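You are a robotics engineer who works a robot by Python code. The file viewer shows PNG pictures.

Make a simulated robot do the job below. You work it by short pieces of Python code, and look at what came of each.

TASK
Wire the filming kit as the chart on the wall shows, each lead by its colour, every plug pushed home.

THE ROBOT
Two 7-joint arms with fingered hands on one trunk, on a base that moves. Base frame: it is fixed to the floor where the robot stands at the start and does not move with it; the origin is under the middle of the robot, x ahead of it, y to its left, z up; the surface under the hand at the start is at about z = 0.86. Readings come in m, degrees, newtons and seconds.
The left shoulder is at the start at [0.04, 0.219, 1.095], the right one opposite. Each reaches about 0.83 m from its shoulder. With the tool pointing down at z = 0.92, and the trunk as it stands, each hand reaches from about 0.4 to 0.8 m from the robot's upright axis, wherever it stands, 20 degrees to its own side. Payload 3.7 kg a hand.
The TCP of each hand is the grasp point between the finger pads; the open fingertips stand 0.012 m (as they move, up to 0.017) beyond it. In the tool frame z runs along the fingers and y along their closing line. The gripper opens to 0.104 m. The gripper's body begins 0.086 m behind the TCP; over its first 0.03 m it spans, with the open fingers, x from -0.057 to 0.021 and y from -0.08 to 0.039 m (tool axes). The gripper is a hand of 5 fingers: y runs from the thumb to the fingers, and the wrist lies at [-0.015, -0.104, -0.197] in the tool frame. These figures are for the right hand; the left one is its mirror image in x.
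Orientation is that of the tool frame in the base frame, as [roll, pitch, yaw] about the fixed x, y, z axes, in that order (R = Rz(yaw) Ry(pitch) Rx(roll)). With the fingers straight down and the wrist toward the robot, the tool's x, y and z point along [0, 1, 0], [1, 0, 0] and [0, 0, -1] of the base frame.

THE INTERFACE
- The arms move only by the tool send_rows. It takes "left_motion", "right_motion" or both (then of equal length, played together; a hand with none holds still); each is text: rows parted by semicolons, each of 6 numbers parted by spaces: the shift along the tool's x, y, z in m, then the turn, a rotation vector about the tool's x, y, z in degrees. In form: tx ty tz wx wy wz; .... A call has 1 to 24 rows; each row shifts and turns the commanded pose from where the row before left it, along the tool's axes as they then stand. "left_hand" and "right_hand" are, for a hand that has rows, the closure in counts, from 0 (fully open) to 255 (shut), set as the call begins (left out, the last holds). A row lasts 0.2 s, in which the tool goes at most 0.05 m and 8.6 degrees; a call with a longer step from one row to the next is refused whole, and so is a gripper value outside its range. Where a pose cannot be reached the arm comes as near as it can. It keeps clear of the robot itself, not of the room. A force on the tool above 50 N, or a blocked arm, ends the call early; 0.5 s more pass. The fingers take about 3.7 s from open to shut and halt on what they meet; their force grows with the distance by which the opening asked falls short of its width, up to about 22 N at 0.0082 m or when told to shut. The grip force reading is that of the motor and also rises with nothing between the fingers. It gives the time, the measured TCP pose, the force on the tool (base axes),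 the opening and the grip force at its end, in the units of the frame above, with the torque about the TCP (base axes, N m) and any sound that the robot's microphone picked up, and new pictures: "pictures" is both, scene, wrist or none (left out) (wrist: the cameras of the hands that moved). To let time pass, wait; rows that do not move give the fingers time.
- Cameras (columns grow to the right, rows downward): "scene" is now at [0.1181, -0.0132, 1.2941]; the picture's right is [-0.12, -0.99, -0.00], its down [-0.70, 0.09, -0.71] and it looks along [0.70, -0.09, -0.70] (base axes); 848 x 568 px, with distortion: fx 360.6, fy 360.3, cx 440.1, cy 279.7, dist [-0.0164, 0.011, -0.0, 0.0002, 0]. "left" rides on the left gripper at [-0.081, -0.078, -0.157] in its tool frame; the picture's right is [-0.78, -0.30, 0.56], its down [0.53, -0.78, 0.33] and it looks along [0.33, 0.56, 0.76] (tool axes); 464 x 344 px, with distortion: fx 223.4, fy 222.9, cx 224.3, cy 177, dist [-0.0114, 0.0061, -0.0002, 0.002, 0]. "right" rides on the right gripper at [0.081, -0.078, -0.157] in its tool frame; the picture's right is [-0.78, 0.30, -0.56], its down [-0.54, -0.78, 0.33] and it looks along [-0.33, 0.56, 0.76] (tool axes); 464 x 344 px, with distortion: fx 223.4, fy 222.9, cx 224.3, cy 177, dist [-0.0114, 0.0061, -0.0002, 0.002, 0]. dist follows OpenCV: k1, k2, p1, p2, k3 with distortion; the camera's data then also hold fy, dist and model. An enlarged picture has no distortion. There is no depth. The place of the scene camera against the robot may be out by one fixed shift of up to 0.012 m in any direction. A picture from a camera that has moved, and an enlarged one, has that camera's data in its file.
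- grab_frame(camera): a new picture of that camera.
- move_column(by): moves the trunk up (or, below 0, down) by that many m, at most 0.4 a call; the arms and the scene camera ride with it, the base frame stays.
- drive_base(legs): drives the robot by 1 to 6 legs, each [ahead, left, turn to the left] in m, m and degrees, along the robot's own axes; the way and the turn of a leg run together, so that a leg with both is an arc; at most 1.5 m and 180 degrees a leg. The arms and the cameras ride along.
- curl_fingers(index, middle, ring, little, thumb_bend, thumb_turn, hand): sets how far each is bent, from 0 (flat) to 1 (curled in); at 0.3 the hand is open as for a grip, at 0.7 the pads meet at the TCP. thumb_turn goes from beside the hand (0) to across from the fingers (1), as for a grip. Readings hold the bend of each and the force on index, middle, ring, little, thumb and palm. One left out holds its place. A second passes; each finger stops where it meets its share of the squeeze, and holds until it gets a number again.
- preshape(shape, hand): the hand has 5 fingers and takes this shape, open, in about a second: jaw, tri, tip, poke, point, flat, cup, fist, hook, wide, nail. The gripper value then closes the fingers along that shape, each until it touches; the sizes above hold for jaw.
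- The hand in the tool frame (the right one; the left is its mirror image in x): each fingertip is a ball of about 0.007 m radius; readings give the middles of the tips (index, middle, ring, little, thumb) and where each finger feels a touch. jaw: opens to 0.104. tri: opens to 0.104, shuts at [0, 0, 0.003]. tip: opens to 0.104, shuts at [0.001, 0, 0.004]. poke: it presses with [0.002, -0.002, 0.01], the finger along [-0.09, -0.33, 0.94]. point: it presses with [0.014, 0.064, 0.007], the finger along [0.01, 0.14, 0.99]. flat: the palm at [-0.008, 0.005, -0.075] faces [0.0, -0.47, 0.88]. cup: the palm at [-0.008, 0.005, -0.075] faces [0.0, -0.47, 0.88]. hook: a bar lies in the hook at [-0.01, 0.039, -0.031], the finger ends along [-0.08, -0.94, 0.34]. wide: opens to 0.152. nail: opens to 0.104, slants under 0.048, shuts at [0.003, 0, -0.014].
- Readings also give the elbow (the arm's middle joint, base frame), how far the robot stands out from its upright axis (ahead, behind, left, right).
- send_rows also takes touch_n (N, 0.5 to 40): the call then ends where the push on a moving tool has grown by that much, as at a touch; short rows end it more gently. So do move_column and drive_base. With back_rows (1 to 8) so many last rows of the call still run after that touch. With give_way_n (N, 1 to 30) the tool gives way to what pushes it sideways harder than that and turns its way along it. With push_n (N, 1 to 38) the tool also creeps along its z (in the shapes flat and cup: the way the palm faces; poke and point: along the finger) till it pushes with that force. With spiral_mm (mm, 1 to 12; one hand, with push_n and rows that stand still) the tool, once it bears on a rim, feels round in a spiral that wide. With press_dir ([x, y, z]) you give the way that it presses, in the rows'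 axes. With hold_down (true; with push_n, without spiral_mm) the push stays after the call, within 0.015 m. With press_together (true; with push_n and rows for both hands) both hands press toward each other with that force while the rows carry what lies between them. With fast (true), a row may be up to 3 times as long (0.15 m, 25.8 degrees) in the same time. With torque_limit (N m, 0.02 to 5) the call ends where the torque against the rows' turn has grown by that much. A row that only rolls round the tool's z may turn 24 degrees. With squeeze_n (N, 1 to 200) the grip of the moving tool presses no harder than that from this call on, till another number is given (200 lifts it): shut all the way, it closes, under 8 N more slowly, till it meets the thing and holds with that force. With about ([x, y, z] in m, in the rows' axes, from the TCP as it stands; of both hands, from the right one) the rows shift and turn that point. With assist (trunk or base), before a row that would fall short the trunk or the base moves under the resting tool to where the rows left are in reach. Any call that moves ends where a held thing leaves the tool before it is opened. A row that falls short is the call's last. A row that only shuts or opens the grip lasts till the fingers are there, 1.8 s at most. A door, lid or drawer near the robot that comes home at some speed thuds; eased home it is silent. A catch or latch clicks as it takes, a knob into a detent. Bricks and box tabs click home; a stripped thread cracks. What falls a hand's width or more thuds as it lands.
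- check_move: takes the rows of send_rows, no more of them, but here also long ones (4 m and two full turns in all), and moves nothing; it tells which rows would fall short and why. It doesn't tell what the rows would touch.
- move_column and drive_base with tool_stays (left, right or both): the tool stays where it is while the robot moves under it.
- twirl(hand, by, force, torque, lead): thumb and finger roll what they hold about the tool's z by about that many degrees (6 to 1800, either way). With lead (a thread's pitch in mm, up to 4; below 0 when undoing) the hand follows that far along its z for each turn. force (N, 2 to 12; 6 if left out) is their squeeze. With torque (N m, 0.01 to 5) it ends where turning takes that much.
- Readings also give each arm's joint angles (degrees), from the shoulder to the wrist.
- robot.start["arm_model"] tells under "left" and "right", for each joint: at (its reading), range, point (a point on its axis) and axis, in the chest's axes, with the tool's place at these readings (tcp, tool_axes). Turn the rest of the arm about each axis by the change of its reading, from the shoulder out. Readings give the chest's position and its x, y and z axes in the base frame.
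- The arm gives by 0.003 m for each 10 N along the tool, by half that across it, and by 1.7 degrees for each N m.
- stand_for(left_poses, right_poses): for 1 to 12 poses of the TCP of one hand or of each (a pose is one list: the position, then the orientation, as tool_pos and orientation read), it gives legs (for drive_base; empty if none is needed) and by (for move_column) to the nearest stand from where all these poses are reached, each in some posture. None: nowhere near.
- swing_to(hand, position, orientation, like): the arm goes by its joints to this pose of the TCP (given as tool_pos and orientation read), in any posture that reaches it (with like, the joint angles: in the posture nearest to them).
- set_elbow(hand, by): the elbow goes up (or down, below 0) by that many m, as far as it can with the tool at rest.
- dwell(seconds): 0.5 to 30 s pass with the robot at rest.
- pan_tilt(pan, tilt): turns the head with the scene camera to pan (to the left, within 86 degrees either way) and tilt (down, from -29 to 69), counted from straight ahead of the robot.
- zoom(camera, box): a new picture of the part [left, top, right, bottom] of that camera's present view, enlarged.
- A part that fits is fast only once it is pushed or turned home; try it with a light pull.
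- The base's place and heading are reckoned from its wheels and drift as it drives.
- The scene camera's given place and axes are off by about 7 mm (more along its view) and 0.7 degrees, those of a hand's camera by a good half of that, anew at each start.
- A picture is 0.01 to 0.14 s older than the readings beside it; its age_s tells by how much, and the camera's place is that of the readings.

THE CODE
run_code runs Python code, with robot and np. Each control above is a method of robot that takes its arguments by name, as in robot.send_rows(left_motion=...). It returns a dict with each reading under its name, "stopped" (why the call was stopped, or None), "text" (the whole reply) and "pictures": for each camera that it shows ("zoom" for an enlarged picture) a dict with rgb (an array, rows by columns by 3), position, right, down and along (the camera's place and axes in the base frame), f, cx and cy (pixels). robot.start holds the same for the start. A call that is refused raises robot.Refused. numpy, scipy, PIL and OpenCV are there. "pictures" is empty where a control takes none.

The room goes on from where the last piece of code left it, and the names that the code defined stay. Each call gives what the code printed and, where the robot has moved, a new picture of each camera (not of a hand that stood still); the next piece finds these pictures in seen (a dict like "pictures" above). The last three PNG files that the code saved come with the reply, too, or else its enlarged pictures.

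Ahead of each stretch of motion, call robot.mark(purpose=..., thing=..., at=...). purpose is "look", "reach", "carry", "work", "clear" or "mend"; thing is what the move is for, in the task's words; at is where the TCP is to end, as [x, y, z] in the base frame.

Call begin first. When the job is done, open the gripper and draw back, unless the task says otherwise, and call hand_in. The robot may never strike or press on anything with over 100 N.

Request:
begin()

```text
The code runs in /workdir/runs/start0.
time: 0.0
left_tool_pos: [0.5467, 0.1259, 1.1195]
left_orientation: [-179.9, 0.0, 89.9]
left_contact_force: [-0.2, 0.1, 0.4]
left_moment: [0.01, -0.01, 0.0]
left_finger_gap: 0.1038
left_grasp_force: 0.0
left_shape: jaw
left_bend: [0.3, 0.3, 0.3, 0.3, 0.3, 0.97]
left_finger forces: [0.0, 0.0, 0.0, 0.1, 0.0, 0.0]
left_fingertips: [[-0.0064, 0.0579, 0.0028], [0.0114, 0.0591, 0.0035], [0.0276, 0.0598, 0.0002], [0.0436, 0.0567, -0.0194], [-0.0005, -0.0584, 0.0025]]
left_joint angles: [88.7, 20.4, -41.9, 88.9, 49.3, -115.4, 43.3]
left_elbow: [0.3406, 0.3172, 1.1028]
right_tool_pos: [0.4737, -0.3311, 1.1554]
right_orientation: [-180.0, -0.1, 90.0]
right_contact_force: [0.3, 0.6, 0.1]
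right_moment: [-0.01, -0.02, -0.02]
right_finger_gap: 0.1037
right_grasp_force: 0.0
right_shape: jaw
right_bend: [0.3, 0.3, 0.3, 0.3, 0.3, 0.97]
right_finger forces: [0.0, 0.0, 0.0, 0.0, 0.1, 0.1]
right_fingertips: [[0.0062, 0.0583, 0.0029], [-0.0109, 0.0592, 0.0039], [-0.0279, 0.0588, 0.0006], [-0.0432, 0.0568, -0.0189], [0.0003, -0.0587, 0.0015]]
right_joint angles: [91.1, 51.8, -35.6, 96.5, 69.5, -115.3, 29.7]
right_elbow: [0.2443, -0.4602, 1.1147]
trunk travel left (down, up): [-0.332, 0.14]
robot x, y, heading: [0.0016, 0.0032, -0.0]
stands out: [0.622, 0.383, 0.393, 0.54]
chest position: [0.0027, -0.0008, 1.094]
chest axes: [[1.0, 0.0, -0.0022], [0.0, 1.0, 0.001], [0.0022, -0.001, 1.0]]
head pan, tilt: [-7.1, 44.6]
at 0 s; pictures: scene, right, left
```

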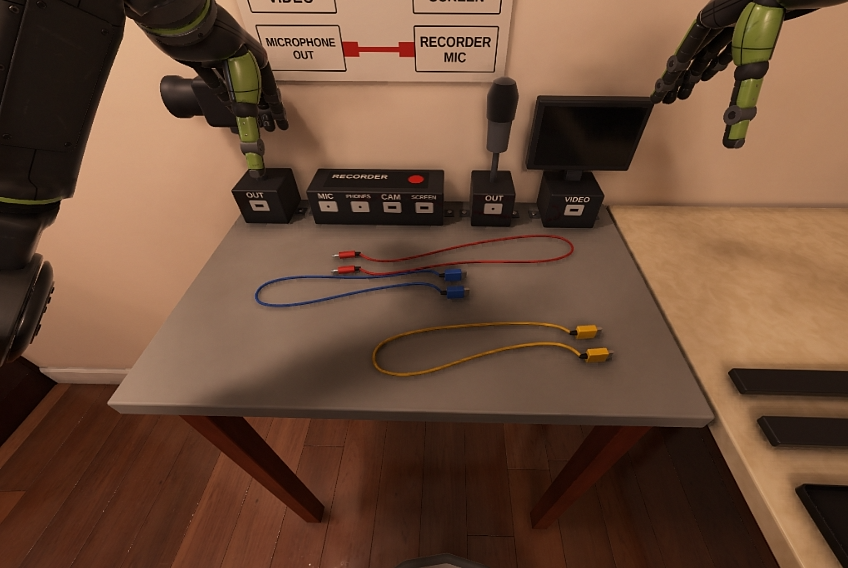

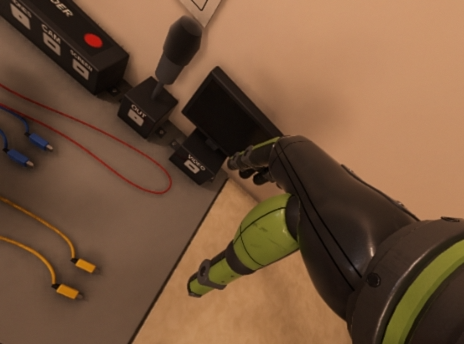

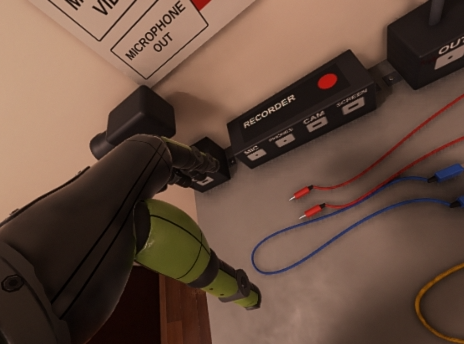

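```python
print(robot.start.keys())
print(robot.start['arm_model'])
S0=robot.start['pictures']
for k,v in S0.items(): print(k,{a:b for a,b in v.items() if a!='rgb'})
z1=robot.zoom(camera='scene',box=[220,150,460,310])
z2=robot.zoom(camera='scene',box=[420,150,660,310])
z3=robot.zoom(camera='scene',box=[540,300,660,380])
print(z1['text'])
print({a:b for a,b in z1['pictures']['zoom'].items() if a!='rgb'}, z1['pictures']['zoom']['rgb'].shape)
```

```text
dict_keys(['stopped', 'text', 'time', 'left_tool_pos', 'left_orientation', 'left_contact_force', 'left_moment', 'left_finger_gap', 'left_grasp_force', 'left_shape', 'left_bend', 'left_finger forces', 'left_fingertips', 'left_joint angles', 'left_elbow', 'right_tool_pos', 'right_orientation', 'right_contact_force', 'right_moment', 'right_finger_gap', 'right_grasp_force', 'right_shape', 'right_bend', 'right_finger forces', 'right_fingertips', 'right_joint angles', 'right_elbow', 'trunk travel left (down, up)', 'robot x, y, heading', 'stands out', 'chest position', 'chest axes', 'head pan, tilt', 'pictures', 'arm_model'])
{'left': {'at': [88.71, 20.37, -41.9, 88.86, 49.27, -115.36, 43.28], 'range': [[-66.0, 170.0], [-23.0, 147.0], [-147.0, 147.0], [2.0, 144.0], [-164.0, 164.0], [-115.0, 115.0], [-172.0, 172.0]], 'point': [[0.0376, 0.1517, 0.0005], [0.0376, 0.2202, 0.0005], [0.1268, 0.2534, -0.0014], [0.3398, 0.3181, 0.0091], [0.3834, 0.2674, 0.0777], [0.4364, 0.1443, 0.225], [0.4696, 0.1443, 0.1811]], 'axis': [[0.0, -1.0, 0.001], [0.0204, 0.001, 0.9998], [-0.9373, -0.3481, 0.0194], [0.2455, -0.6985, -0.6722], [-0.2661, 0.6182, -0.7396], [-0.5462, -0.7289, -0.4128], [-0.6037, 0.001, 0.7972]], 'slides': [False, False, False, False, False, False, False], 'tcp': [0.5413, 0.1291, 0.028], 'tool_axes': [[-0.0004, 1.0, -0.0016], [1.0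, 0.0005, 0.0024], [0.0024, -0.0016, -1.0]]}, 'right': {'at': [91.08, 51.82, -35.65, 96.53, 69.5, -115.29, 29.65], 'range': [[-66.0, 170.0], [-23.0, 147.0], [-147.0, 147.0], [2.0, 144.0], [-164.0, 164.0], [-115.0, 115.0], [-172.0, 172.0]], 'point': [[0.0376, -0.1495, 0.0008], [0.0376, -0.218, 0.0009], [0.0964, -0.2928, 0.0022], [0.2424, -0.4601, 0.0217], [0.2902, -0.4329, 0.1002], [0.3634, -0.3437, 0.2624], [0.3966, -0.3437, 0.2186]], 'axis': [[0.0, -1.0, 0.001], [0.0211, -0.001, -0.9998], [0.6181, -0.786, 0.0138], [-0.6509, -0.5018, 0.5697], [0.3677, 0.4482, 0.8148], [0.3942, -0.8687, 0.3], [0.6045, -0.0008, -0.7966]], 'slides': [False, False, False, False, False, False, False], 'tcp': [0.4685, -0.3289, 0.0655], 'tool_axes': [[-0.0001, 1.0, -0.0011], [1.0, 0.0001, 0.0033], [0.0033, -0.0011, -1.0]]}}
scene {'position': array([ 0.1181, -0.0132,  1.2941]), 'right': array([-1.237e-01, -9.923e-01, -7.000e-04]), 'down': array([-0.6989,  0.0876, -0.7098]), 'along': array([ 0.7044, -0.0873, -0.7044]), 'f': 360.6, 'cx': 440.1, 'cy': 279.7, 'fy': 360.3, 'dist': array([-0.0164,  0.011 , -0.    ,  0.0002,  0.    ]), 'model': 'radial', 'age_s': 0.084}
right {'position': array([ 0.3959, -0.2492,  1.3143]), 'right': array([ 0.2961, -0.7768,  0.5558]), 'down': array([-0.7771, -0.5343, -0.3328]), 'along': array([ 0.5554, -0.3334, -0.7618]), 'f': 223.4, 'cx': 224.3, 'cy': 177.0, 'fy': 222.9, 'dist': array([-0.0114,  0.0061, -0.0002,  0.002 ,  0.    ]), 'model': 'radial', 'age_s': 0.062}
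left {'position': array([0.469 , 0.0456, 1.2761]), 'right': array([-0.2976, -0.777 , -0.5548]), 'down': array([-0.7773,  0.5346, -0.3319]), 'along': array([ 0.5544,  0.3325, -0.763 ]), 'f': 223.4, 'cx': 224.3, 'cy': 177.0, 'fy': 222.9, 'dist': array([-0.0114,  0.0061, -0.0002,  0.002 ,  0.    ]), 'model': 'radial', 'age_s': 0.082}
3.51 times; it has an f, cx and cy of its own
{'position': array([ 0.1181, -0.0132,  1.2941]), 'right': array([-1.237e-01, -9.923e-01, -7.000e-04]), 'down': array([-0.6989,  0.0876, -0.7098]), 'along': array([ 0.7044, -0.0873, -0.7044]), 'f': 1267.1, 'cx': 778.0, 'cy': 461.6, 'age_s': 0.084} (572, 848, 3)
at 0 s; pictures: 002_zoom.png, 003_zoom.png, 004_zoom.png
```

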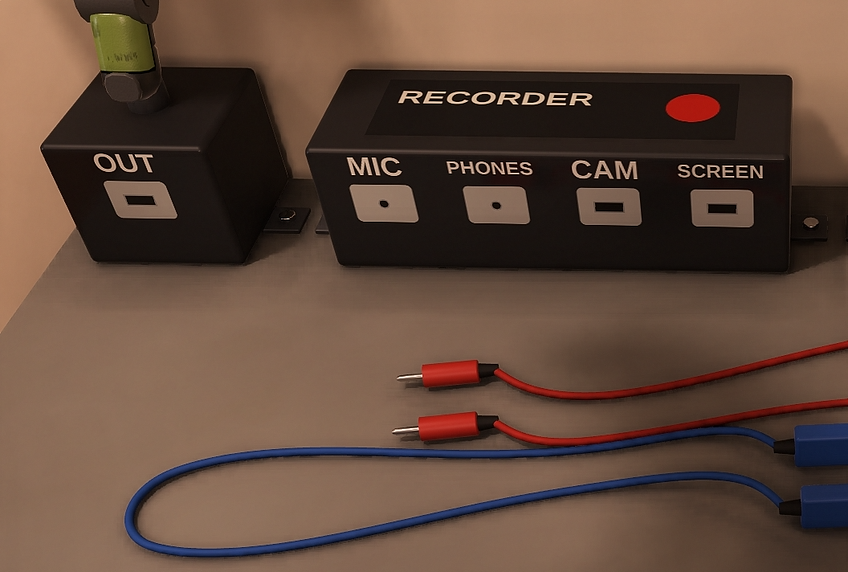

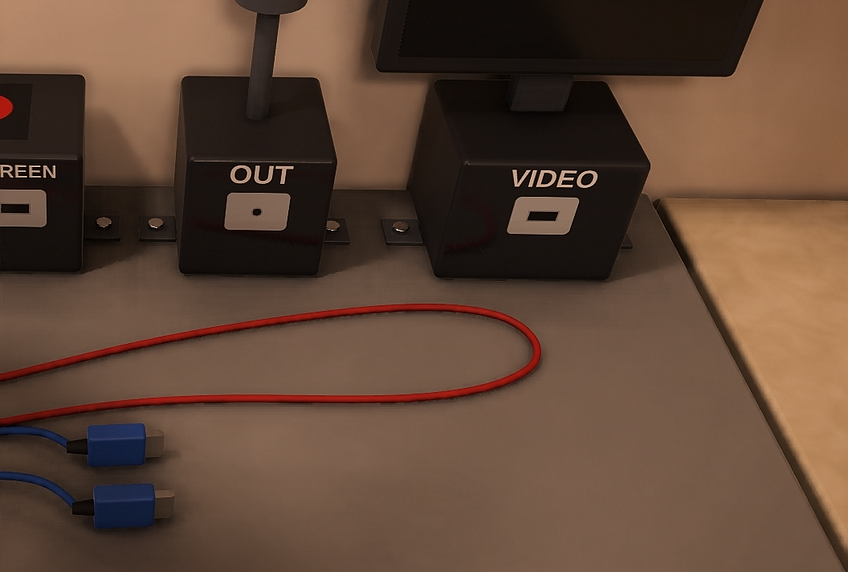

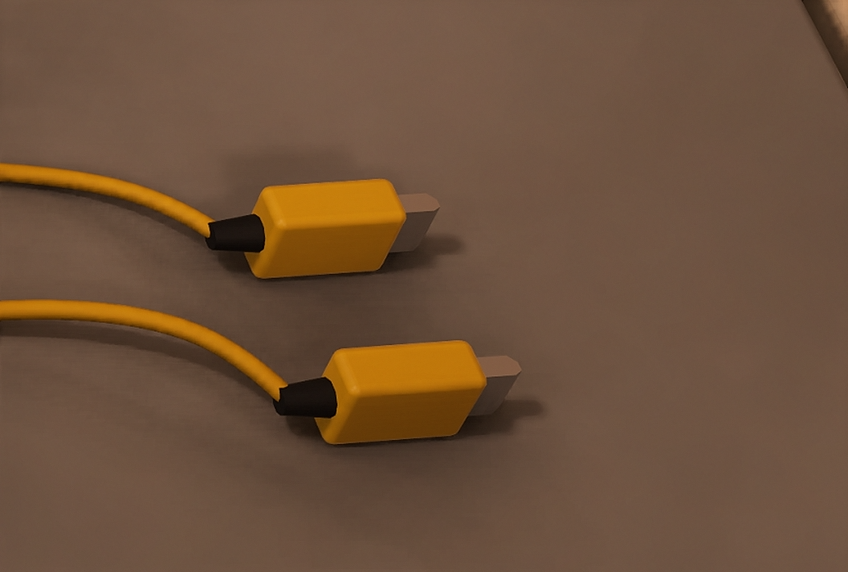

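```python
import cv2, pickle
from PIL import Image
zs={}
for n,b in dict(red=[320,235,400,289],blue=[415,255,495,309],yel=[555,315,635,369],s1=[225,180,305,234],s2=[305,180,385,234],s3=[370,180,450,234],s4=[455,180,535,234],s5=[535,180,615,234]).items():
    zs[n]=robot.zoom(camera='scene',box=b)['pictures']['zoom']
zs['A']=z1['pictures']['zoom'];zs['B']=z2['pictures']['zoom'];zs['C']=z3['pictures']['zoom']
robot.mark(purpose='look',thing='chart on the wall',at=[0.5467, 0.1259, 1.1195])
r=robot.pan_tilt(pan=-7.1,tilt=20)
S1=r['pictures']['scene']
print({a:b for a,b in S1.items() if a!='rgb'})
```

```text
{'position': array([ 0.1341, -0.0153,  1.3395]), 'right': array([-1.237e-01, -9.923e-01, -7.000e-04]), 'down': array([-0.3412,  0.0432, -0.939 ]), 'along': array([ 0.9318, -0.1159, -0.344 ]), 'f': 360.6, 'cx': 440.1, 'cy': 279.7, 'fy': 360.3, 'dist': array([-0.0164,  0.011 , -0.    ,  0.0002,  0.    ]), 'model': 'radial', 'age_s': 0.076}
at 1 s; pictures: scene, 010_zoom.png, 011_zoom.png, 012_zoom.png
```

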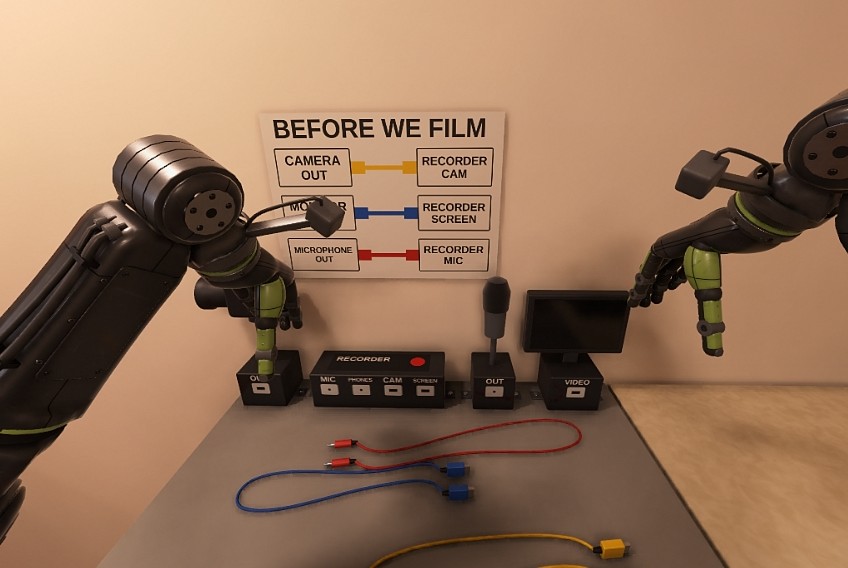

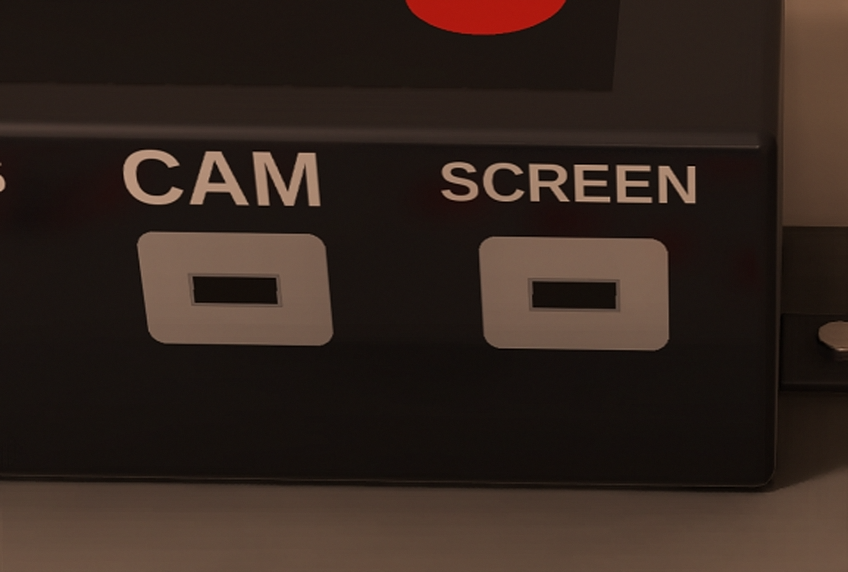

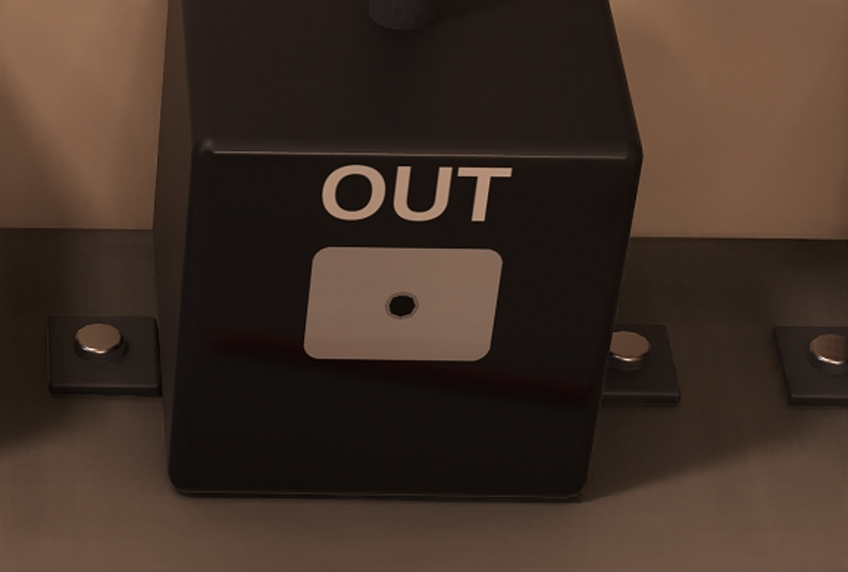

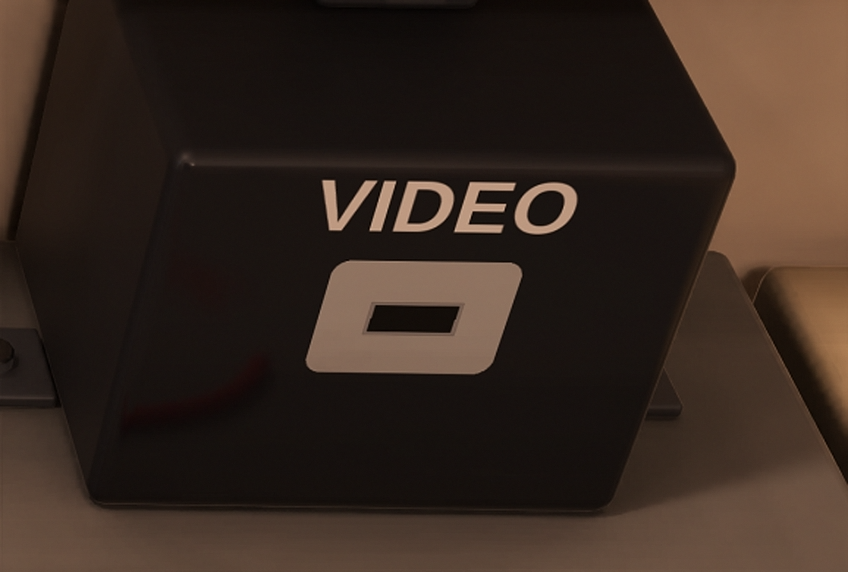

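```python
for n,b in dict(red2=[315,425,395,479],blue2=[415,455,495,509],yel2=[570,514,650,568],t1=[225,360,305,414],t2=[305,360,385,414],t3=[370,360,450,414],t4=[455,360,535,414],t5=[535,360,615,414],chart=[250,105,520,285]).items():
    zs[n]=robot.zoom(camera='scene',box=b)['pictures']['zoom']
def save(p,n): Image.fromarray(p['rgb'] if isinstance(p,dict) else p).save(n+'.png')
for n in zs: save(zs[n],'z_'+n)
import os,time
print(os.getcwd())
time.sleep(0.05)
save(zs['chart'],'a');save(zs['red'],'b');save(zs['blue'],'c')
```

```text
/workdir/runs/start0
at 1 s; pictures: a.png, b.png, c.png
```

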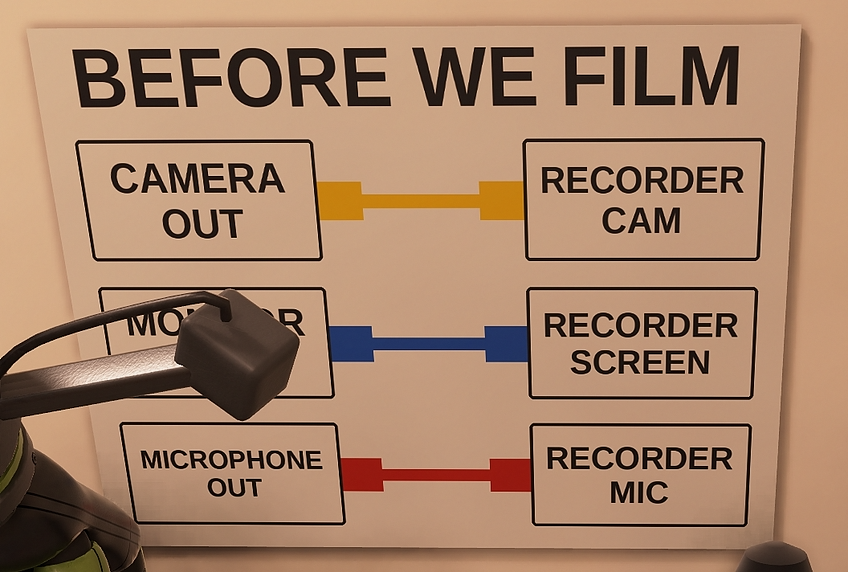

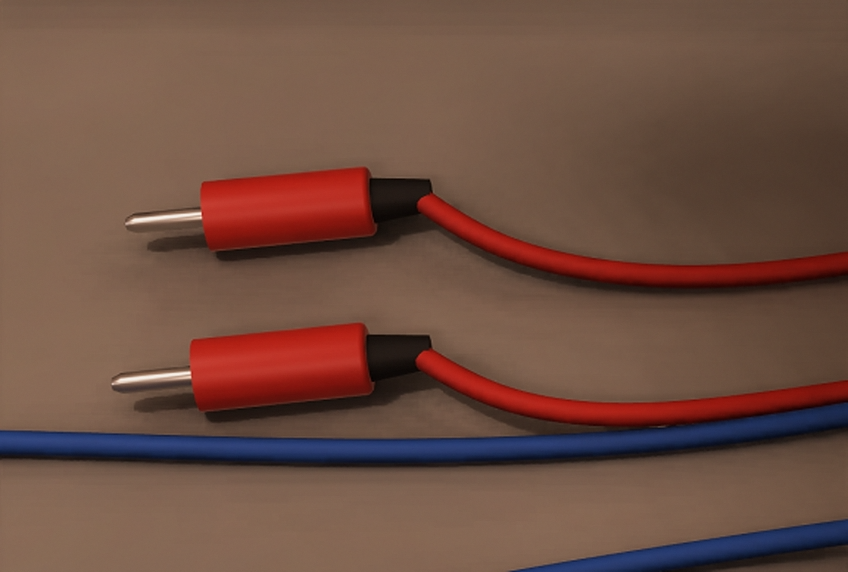

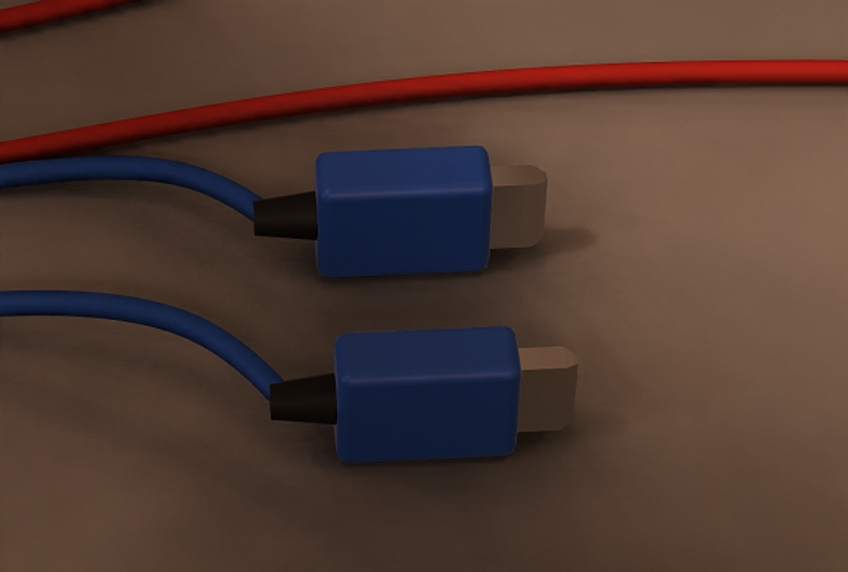

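```python
from scipy.spatial.transform import Rotation as Rot, Slerp
from scipy.optimize import least_squares
np.set_printoptions(precision=4,suppress=True,linewidth=160)
def ray(p,u,v):
    fx=p['f'];fy=p.get('fy',fx)
    if 'dist' in p:
        K=np.array([[fx,0,p['cx']],[0,fy,p['cy']],[0,0,1.]])
        x,y=cv2.undistortPoints(np.array([[[u,v]]],float),K,np.array(p['dist'],float))[0,0]
    else: x=(u-p['cx'])/fx;y=(v-p['cy'])/fy
    d=x*np.array(p['right'])+y*np.array(p['down'])+np.array(p['along'])
    return np.array(p['position'],float),d/np.linalg.norm(d)
def proj(p,P):
    P=np.atleast_2d(P)-p['position']
    z=P@p['along'];x=P@p['right']/z;y=P@p['down']/z
    if 'dist' in p:
        k1,k2,p1,p2,k3=p['dist'];r2=x*x+y*y;g=1+k1*r2+k2*r2**2
        x,y=x*g+2*p1*x*y+p2*(r2+2*x*x),y*g+p1*(r2+2*y*y)+2*p2*x*y
    return np.squeeze(np.c_[p['cx']+p['f']*x,p['cy']+p.get('fy',p['f'])*y])
def onz(p,u,v,z):
    o,d=ray(p,u,v);return o+d*(z-o[2])/d[2]
def onx(p,u,v,x):
    o,d=ray(p,u,v);return o+d*(x-o[0])/d[0]
def tri(obs):
    A=np.zeros((3,3));b=np.zeros(3)
    rs=[ray(*o) for o in obs]
    for o,d in rs:
        M=np.eye(3)-np.outer(d,d);A+=M;b+=M@o
    P=np.linalg.solve(A,b)
    return P,[round(1000*np.linalg.norm(np.cross(P-o,d)),1) for o,d in rs]
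for n,(k,u,v) in dict(camL=('A',92,262),camR=('A',243,264),recL=('A',340,266),recR=('A',787,272),micL=('B',181,274),micR=('B',318,276),monL=('B',436,278),monR=('B',610,280)).items():
    print(n,onz(zs[k],u,v,0.86))
for u,v in [(108,403),(715,418),(607,207)]: print(onz(S0['scene'],u,v,0.86))
print('red',onz(zs['red'],287,208,0.867),onz(zs['red'],280,366,0.867))
print('blue',onz(zs['blue'],403,211,0.871),onz(zs['blue'],428,394,0.871))
print('yel',onz(zs['C'],325,228,0.871),onz(zs['C'],400,392,0.871))
for n,c,b in [('L1','left',[235,115,315,175]),('L2','left',[295,85,375,145]),('L3','left',[275,170,355,230]),('L4','left',[384,150,464,210]),('L5','left',[384,25,464,85]),
              ('R1','right',[25,25,105,85]),('R2','right',[100,85,180,145]),('R3','right',[155,135,235,195]),('R4','right',[0,120,80,180]),('R5','right',[35,250,115,310])]:
    zs[n]=robot.zoom(camera=c,box=b)['pictures']['zoom']
print(zs['L1']['rgb'].shape)
save(np.vstack([np.hstack([zs['L1']['rgb'],zs['L2']['rgb']]),np.hstack([zs['L3']['rgb'],zs['L4']['rgb']])]),'a')
save(np.vstack([np.hstack([zs['R1']['rgb'],zs['R2']['rgb']]),np.hstack([zs['R3']['rgb'],zs['R4']['rgb']])]),'b')
save(np.hstack([zs['L5']['rgb'],zs['R5']['rgb']]),'c')
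```

```text
camL [0.7642 0.3065 0.86  ]
camR [0.7513 0.2194 0.86  ]
recL [0.7424 0.1636 0.86  ]
recR [ 0.7045 -0.0912  0.86  ]
micL [ 0.6953 -0.1483  0.86  ]
micR [ 0.6837 -0.2254  0.86  ]
monL [ 0.6735 -0.2915  0.86  ]
monR [ 0.6594 -0.3888  0.86  ]
[0.3829 0.3816 0.86  ]
[ 0.2687 -0.3742  0.86  ]
[ 0.7282 -0.451   0.86  ]
red [0.6302 0.0931 0.867 ] [0.5902 0.0919 0.867 ]
blue [ 0.5498 -0.0887  0.871 ] [ 0.5097 -0.0865  0.871 ]
yel [ 0.4076 -0.2632  0.871 ] [ 0.3677 -0.2615  0.871 ]
(348, 464, 3)
at 1 s; pictures: a.png, b.png, c.png
```

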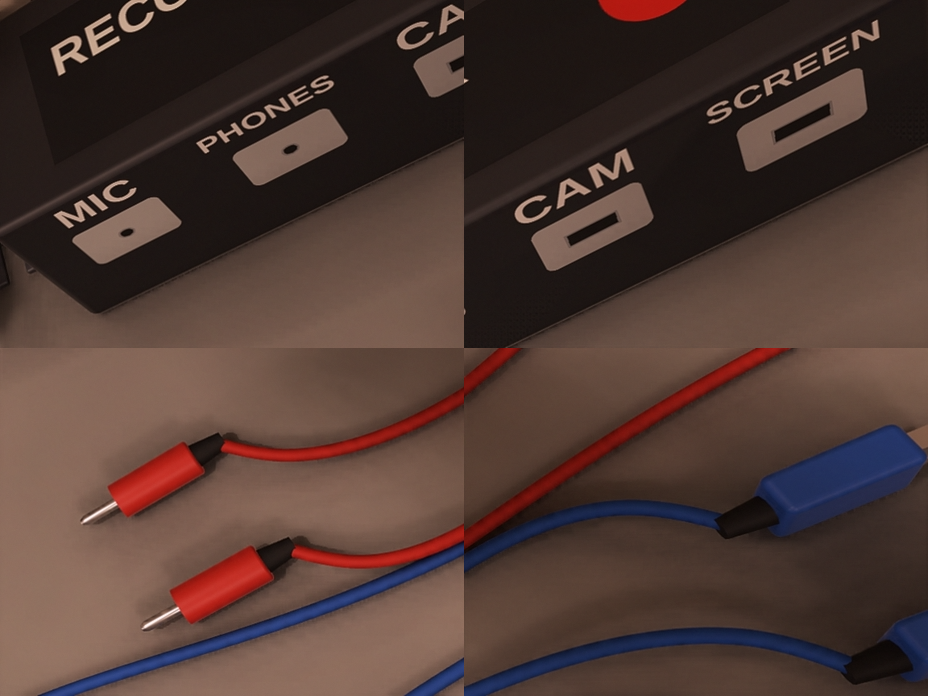

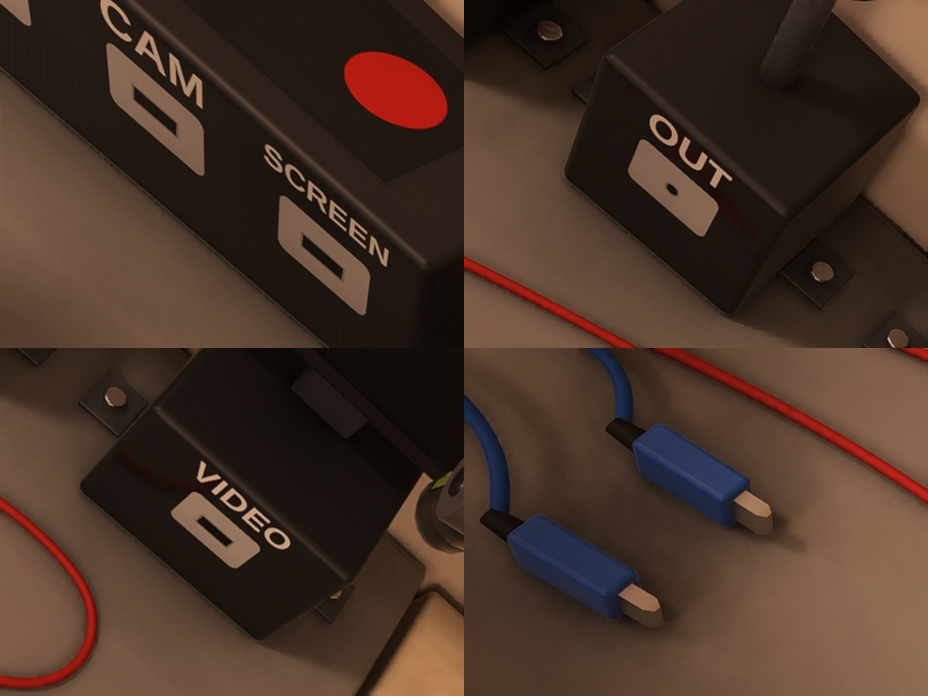

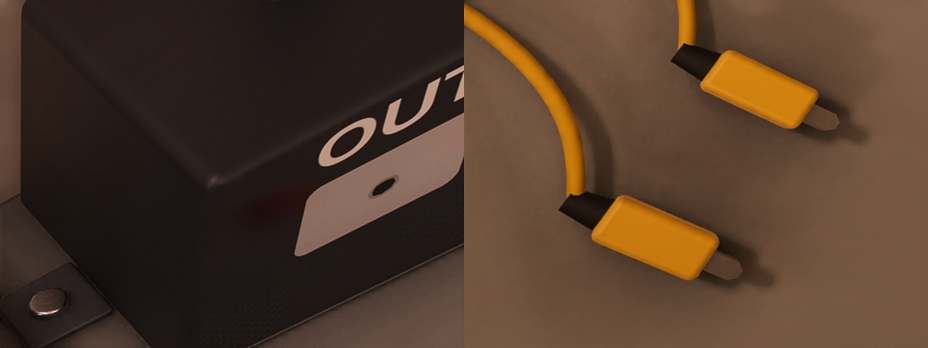

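```python
from scipy import ndimage as ndi
def holes(p,thr=None):
    g=p['rgb'].astype(float)
    gm=g.min(axis=2)
    gr=g.mean(axis=2)
    m=(gr>(thr or 62))
    f=ndi.binary_fill_holes(m)&~m
    l,n=ndi.label(f);out=[]
    for i in range(1,n+1):
        a=(l==i)
        if 40<a.sum()<6000:
            ring=ndi.binary_dilation(a,iterations=12)&~ndi.binary_dilation(a,iterations=7)
            if m[ring].mean()>0.97:
                y,x=ndi.center_of_mass(a);out.append((round(x,1),round(y,1),int(a.sum())))
    return sorted(out)
for k in ['s1','s2','s3','s4','s5','t1','t2','t3','t4','t5','L1','L2','L5','R1','R2','R3']: print(k,holes(zs[k]))
save(np.vstack([zs['red2']['rgb'],zs['blue2']['rgb']]),'a');save(np.vstack([zs['yel']['rgb'],zs['yel2']['rgb']]),'b');save(np.vstack([zs['s1']['rgb'],zs['t3']['rgb']]),'c')
```

```text
s1 [(np.float64(364.1), np.float64(271.6), 2155)]
s2 [(np.float64(246.9), np.float64(281.1), 409), (np.float64(583.4), np.float64(285.8), 421)]
s3 [(np.float64(234.8), np.float64(289.7), 2248), (np.float64(573.5), np.float64(294.6), 2291)]
s4 [(np.float64(401.5), np.float64(305.3), 447)]
s5 [(np.float64(412.5), np.float64(318.5), 2275)]
t1 [(np.float64(379.4), np.float64(300.5), 2105)]
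t2 [(np.float64(259.2), np.float64(311.3), 400), (np.float64(595.2), np.float64(315.6), 409)]
t3 [(np.float64(246.2), np.float64(321.4), 2178), (np.float64(585.1), np.float64(325.6), 2257)]
t4 [(np.float64(415.3), np.float64(333.9), 442)]
t5 [(np.float64(430.8), np.float64(343.0), 2233)]
L1 [(np.float64(126.5), np.float64(232.2), 71), (np.float64(289.9), np.float64(149.0), 89)]
L2 [(np.float64(128.5), np.float64(228.6), 572), (np.float64(338.3), np.float64(122.2), 706)]
L5 [(np.float64(383.1), np.float64(186.4), 198)]
R1 [(np.float64(154.8), np.float64(110.9), 563), (np.float64(322.0), np.float64(256.7), 521)]
R2 [(np.float64(207.7), np.float64(189.3), 82)]
R3 [(np.float64(214.0), np.float64(182.9), 325)]
at 1 s; pictures: a.png, b.png, c.png
```

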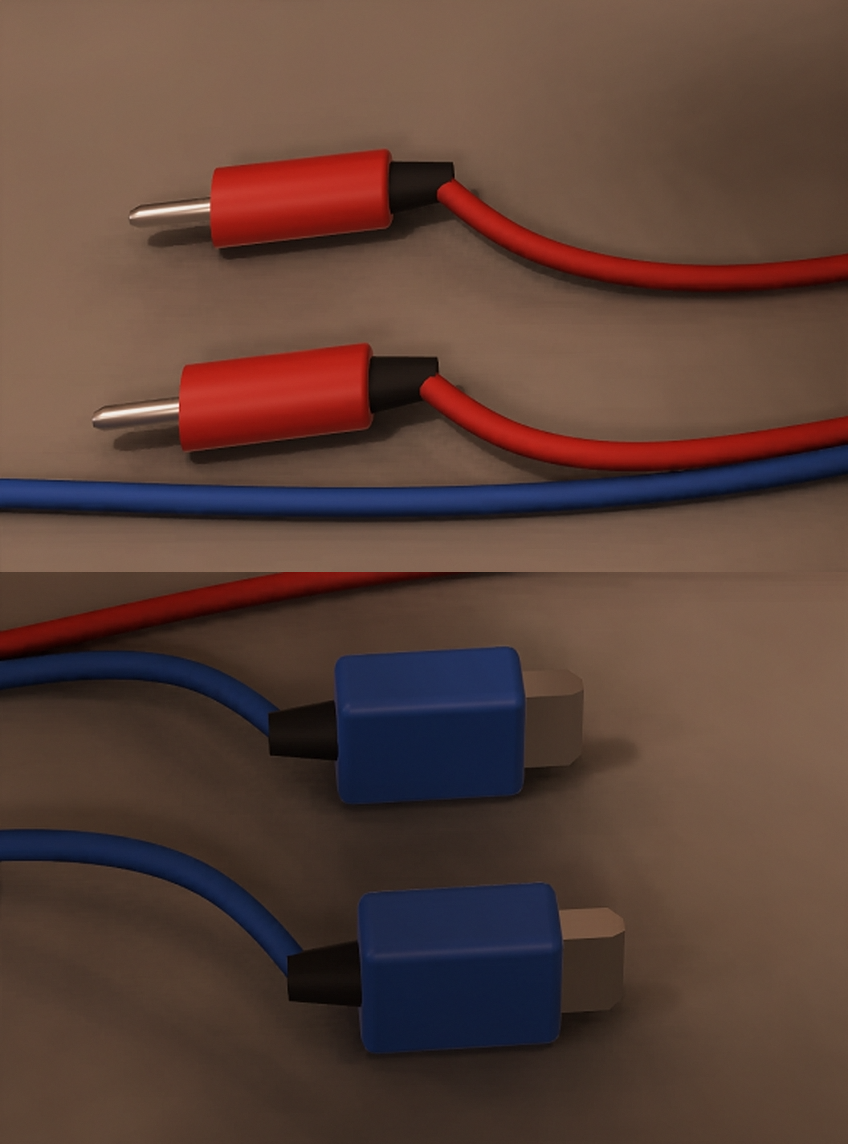

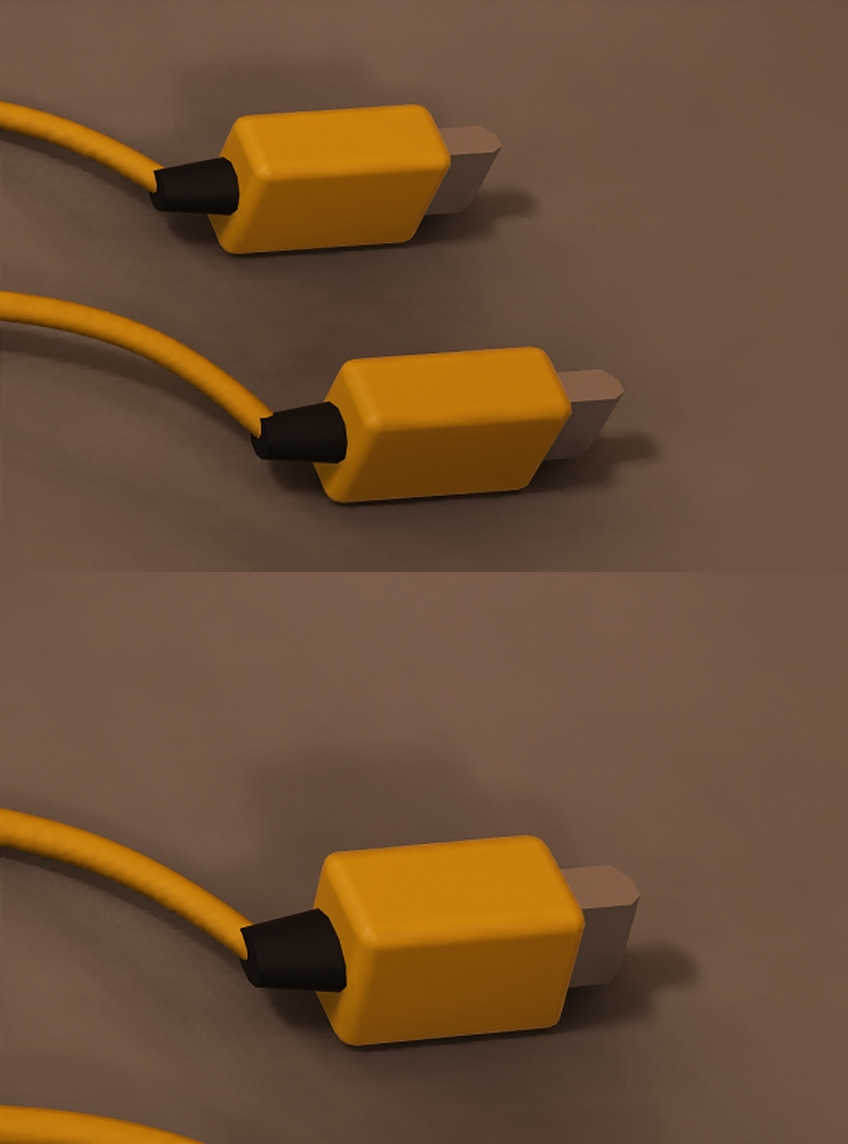

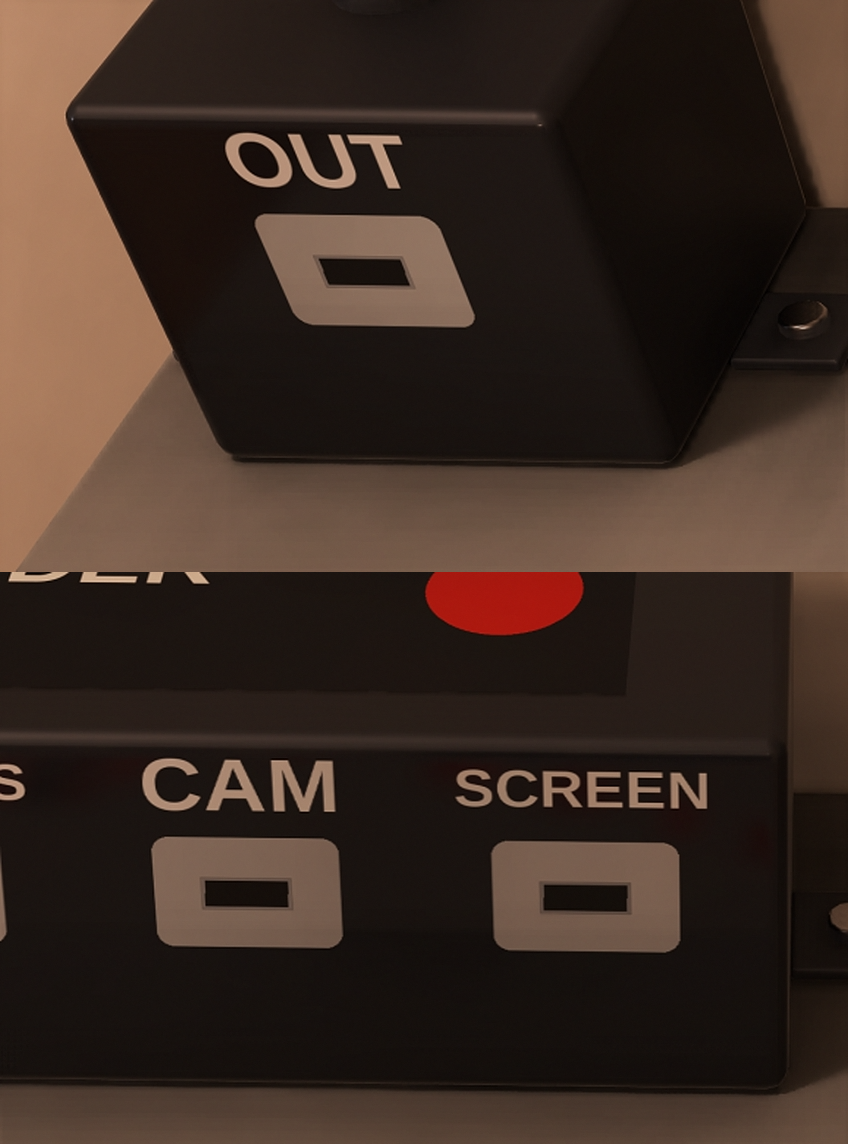

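```python
for k,p in zs.items(): p['cam']='left' if k[0]=='L' else 'right' if k[0]=='R' else 'scene'
for k,p in S0.items(): p['cam']=k
S1['cam']='scene'
OBS=[]
def ob(name,k,u,v,s=1.0): OBS.append((name,zs[k] if isinstance(k,str) else k,u,v,s))
for k,names in dict(s1=['cOUT'],s2=['MIC','PH'],s3=['CAM','SCR'],s4=['mOUT'],s5=['VID'],t1=['cOUT'],t2=['MIC','PH'],t3=['CAM','SCR'],t4=['mOUT'],t5=['VID'],L1=['MIC','PH'],L2=['CAM','SCR'],L5=['mOUT'],R1=['CAM','SCR'],R2=['mOUT'],R3=['VID']).items():
    for n,h in zip(names,holes(zs[k])): ob(n,k,h[0],h[1],0.7)
for n,l in dict(r1t=[('red',125,223),('red2',129,216),('L3',81,173)],r1b=[('red',431,194),('red2',453,180),('L3',221,93)],
  r2t=[('red',111,383),('red2',92,419),('L3',142,281)],r2b=[('red',430,351),('red2',438,375),('L3',292,197)],
  b1b=[('blue',254,218),('blue2',269,162),('L4',254,178),('R4',146,77)],b2b=[('blue',271,402),('blue2',288,406),('L4',383,323),('R4',20,170)],
  y1b=[('yel',158,191),('yel2',253,386),('R5',212,52)],y2b=[('yel',262,438),('R5',100,202)]).items():
    for k,u,v in l: ob(n,k,u,v,2.0)
CAL={c:np.zeros(6) for c in ['scene','left','right']}; CAL['shift']=np.zeros(3)
def cor(p,cal=None):
    cal=cal or CAL
    c=cal[p['cam']]
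    M=np.c_[p['right'],p['down'],p['along']]
    q={k:v for k,v in p.items()}
    q['position']=p['position']+M@c[:3]+(cal['shift'] if p['cam']=='scene' else 0)
    M2=M@Rot.from_rotvec(c[3:]).as_matrix()
    q['right'],q['down'],q['along']=M2.T
    return q
SOCK=['cOUT','MIC','PH','CAM','SCR','mOUT','VID']
def bundle():
    names=sorted({o[0] for o in OBS})
    P0={n:tri([(o[1],o[2],o[3]) for o in OBS if o[0]==n])[0] for n in names}
    def un(x): return dict(scene=x[:6],left=x[6:12],right=x[12:18],shift=x[18:21]),{n:x[21+3*i:24+3*i] for i,n in enumerate(names)}
    def f(x):
        cal,P=un(x);r=[]
        for n,p,u,v,s in OBS: r+=list((proj(cor(p,cal),P[n])-[u,v])/s)
        r+=list(cal['scene'][:3]/0.005)+list(cal['scene'][3:]/np.radians(0.45))+list(cal['shift']/0.005)
        for c in ['left','right']: r+=list(cal[c][:3]/0.0025)+list(cal[c][3:]/np.radians(0.25))
        Z=np.array([P[n][2] for n in SOCK]);r+=list((Z-Z.mean())/0.0003)
        d=P['VID']-P['MIC'];nn=np.array([-d[1],d[0],0]);nn/=np.linalg.norm(nn)
        r+=[(P[n]-P['MIC'])@nn/0.002 for n in SOCK]
        Z=np.array([P[n][2] for n in ['b1b','b2b','y1b','y2b']]);r+=list((Z-Z.mean())/0.0003)
        return np.array(r)
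    x0=np.r_[np.zeros(21),np.concatenate([P0[n] for n in names])]
    s=least_squares(f,x0,x_scale=0.001)
    return un(s.x)+(s,P0)
cal,P,s,P0=bundle()
print(s.cost,len(s.fun))
for c in cal: print(c,cal[c][:3]*1000,np.degrees(cal[c][3:]))
for n in P: print(n,P[n],P0[n])
CAL.update(cal)
for n,(k,u,v) in dict(camL=('s1',230,458),camR=('s1',675,465),recM=('s3',300,481),recR=('s3',765,487),micL=('s4',185,494),micR=('s4',575,499),monL=('s5',100,506),monR=('s5',600,511)).items():
    o,d=ray(cor(zs[k]),u,v);dd=P['VID']-P['MIC'];nn=np.array([-dd[1],dd[0],0]);nn/=np.linalg.norm(nn)
    print(n,o+d*((P['MIC']-o)@nn)/(d@nn))
print(nn,np.degrees(np.arctan2(nn[1],nn[0])),[(P[n]-P['MIC'])@nn for n in SOCK])
```

```text
16.720021241038882 135
scene [ 0.1471 -7.517   2.0287] [-0.4835  0.5011  0.3605]
left [ 1.8076 -1.7236  4.0416] [ 0.038   0.0596 -0.142 ]
right [-0.1316  1.1695 -4.8492] [-0.0432 -0.084   0.0902]
shift [ 2.3983 -0.448   1.1272] []
CAM [ 0.7183 -0.0022  0.9066] [0.7254 0.0018 0.8969]
MIC [0.7376 0.1194 0.9066] [0.7423 0.127  0.8982]
PH [0.728  0.0586 0.9066] [0.7298 0.0644 0.9008]
SCR [ 0.7085 -0.063   0.9066] [ 0.7139 -0.0604  0.8987]
VID [ 0.6635 -0.3445  0.9067] [ 0.6744 -0.3466  0.8956]
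b1b [ 0.5573 -0.0712  0.8712] [ 0.5592 -0.0694  0.8633]
b2b [ 0.5173 -0.0685  0.8712] [ 0.5183 -0.0669  0.8634]
cOUT [0.7588 0.2519 0.9066] [0.7179 0.2443 0.9273]
mOUT [ 0.6878 -0.1926  0.9066] [ 0.6902 -0.1912  0.9023]
r1b [0.6369 0.0617 0.8677] [0.6367 0.0669 0.8616]
r1t [0.6368 0.1132 0.8673] [0.6377 0.1194 0.8595]
r2b [0.5977 0.061  0.8674] [0.5966 0.0659 0.8614]
r2t [0.5961 0.1124 0.8681] [0.5959 0.1181 0.8605]
y1b [ 0.4133 -0.2454  0.8711] [ 0.4181 -0.2471  0.8572]
y2b [ 0.3734 -0.2434  0.8711] [ 0.377  -0.2452  0.8565]
camL [0.7653 0.2926 0.864 ]
camR [0.7518 0.2078 0.8639]
recM [ 0.7169 -0.0105  0.864 ]
recR [ 0.703  -0.0975  0.8643]
micL [ 0.6935 -0.1567  0.8638]
micR [ 0.6819 -0.2292  0.864 ]
monL [ 0.6709 -0.2979  0.8638]
monR [ 0.6561 -0.3903  0.8644]
[ 0.9875 -0.1579  0.    ] -9.083350908805055 [np.float64(3.058754434483383e-05), np.float64(0.0), np.float64(5.6856637285080826e-05), np.float64(7.38808577663642e-05), np.float64(4.2712881456767853e-05), np.float64(7.086035258224848e-05), np.float64(-8.282465905855592e-18)]
at 1 s; pictures: none, as the robot has not moved
```

```python
AM=robot.start['arm_model']
def fk(side,q,full=False):
    m=AM[side];R=np.eye(3);t=np.zeros(3);pts=[]
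    for i in range(7):
        ax=np.array(m['axis'][i]);ax=ax/np.linalg.norm(ax);p=np.array(m['point'][i])
        pts.append(R@p+t)
        Ri=cv2.Rodrigues(ax*np.radians(q[i]-m['at'][i]))[0]
        t=R@(p-Ri@p)+t;R=R@Ri
    T=R@np.array(m['tcp'])+t;Rt=R@np.array(m['tool_axes']).T
    return (T,Rt,np.array(pts)) if full else (T,Rt)
def ik(side,p,R,q0,chest,w=0.002):
    rg=np.array(AM[side]['range']);q0=np.clip(np.array(q0,float),rg[:,0]+.5,rg[:,1]-.5)
    def f(q):
        T,Rt=fk(side,q);return np.r_[(T+chest-p)*100,cv2.Rodrigues(Rt@R.T)[0].ravel()*20,(q-q0)*w]
    s=least_squares(f,q0,bounds=(rg[:,0],rg[:,1]),max_nfev=100)
    return s.x,np.linalg.norm(s.fun[:3])*10,np.degrees(np.linalg.norm(s.fun[3:6])/20)
a=robot.zoom(camera='scene',box=[600,215,810,365])['pictures']['zoom']
b=robot.zoom(camera='scene',box=[170,240,380,390])['pictures']['zoom']
c=robot.zoom(camera='right',box=[150,120,390,310])['pictures']['zoom']
save(a,'a');save(b,'b');save(c,'c')
```

```text
at 1 s; pictures: a.png, b.png, c.png
```

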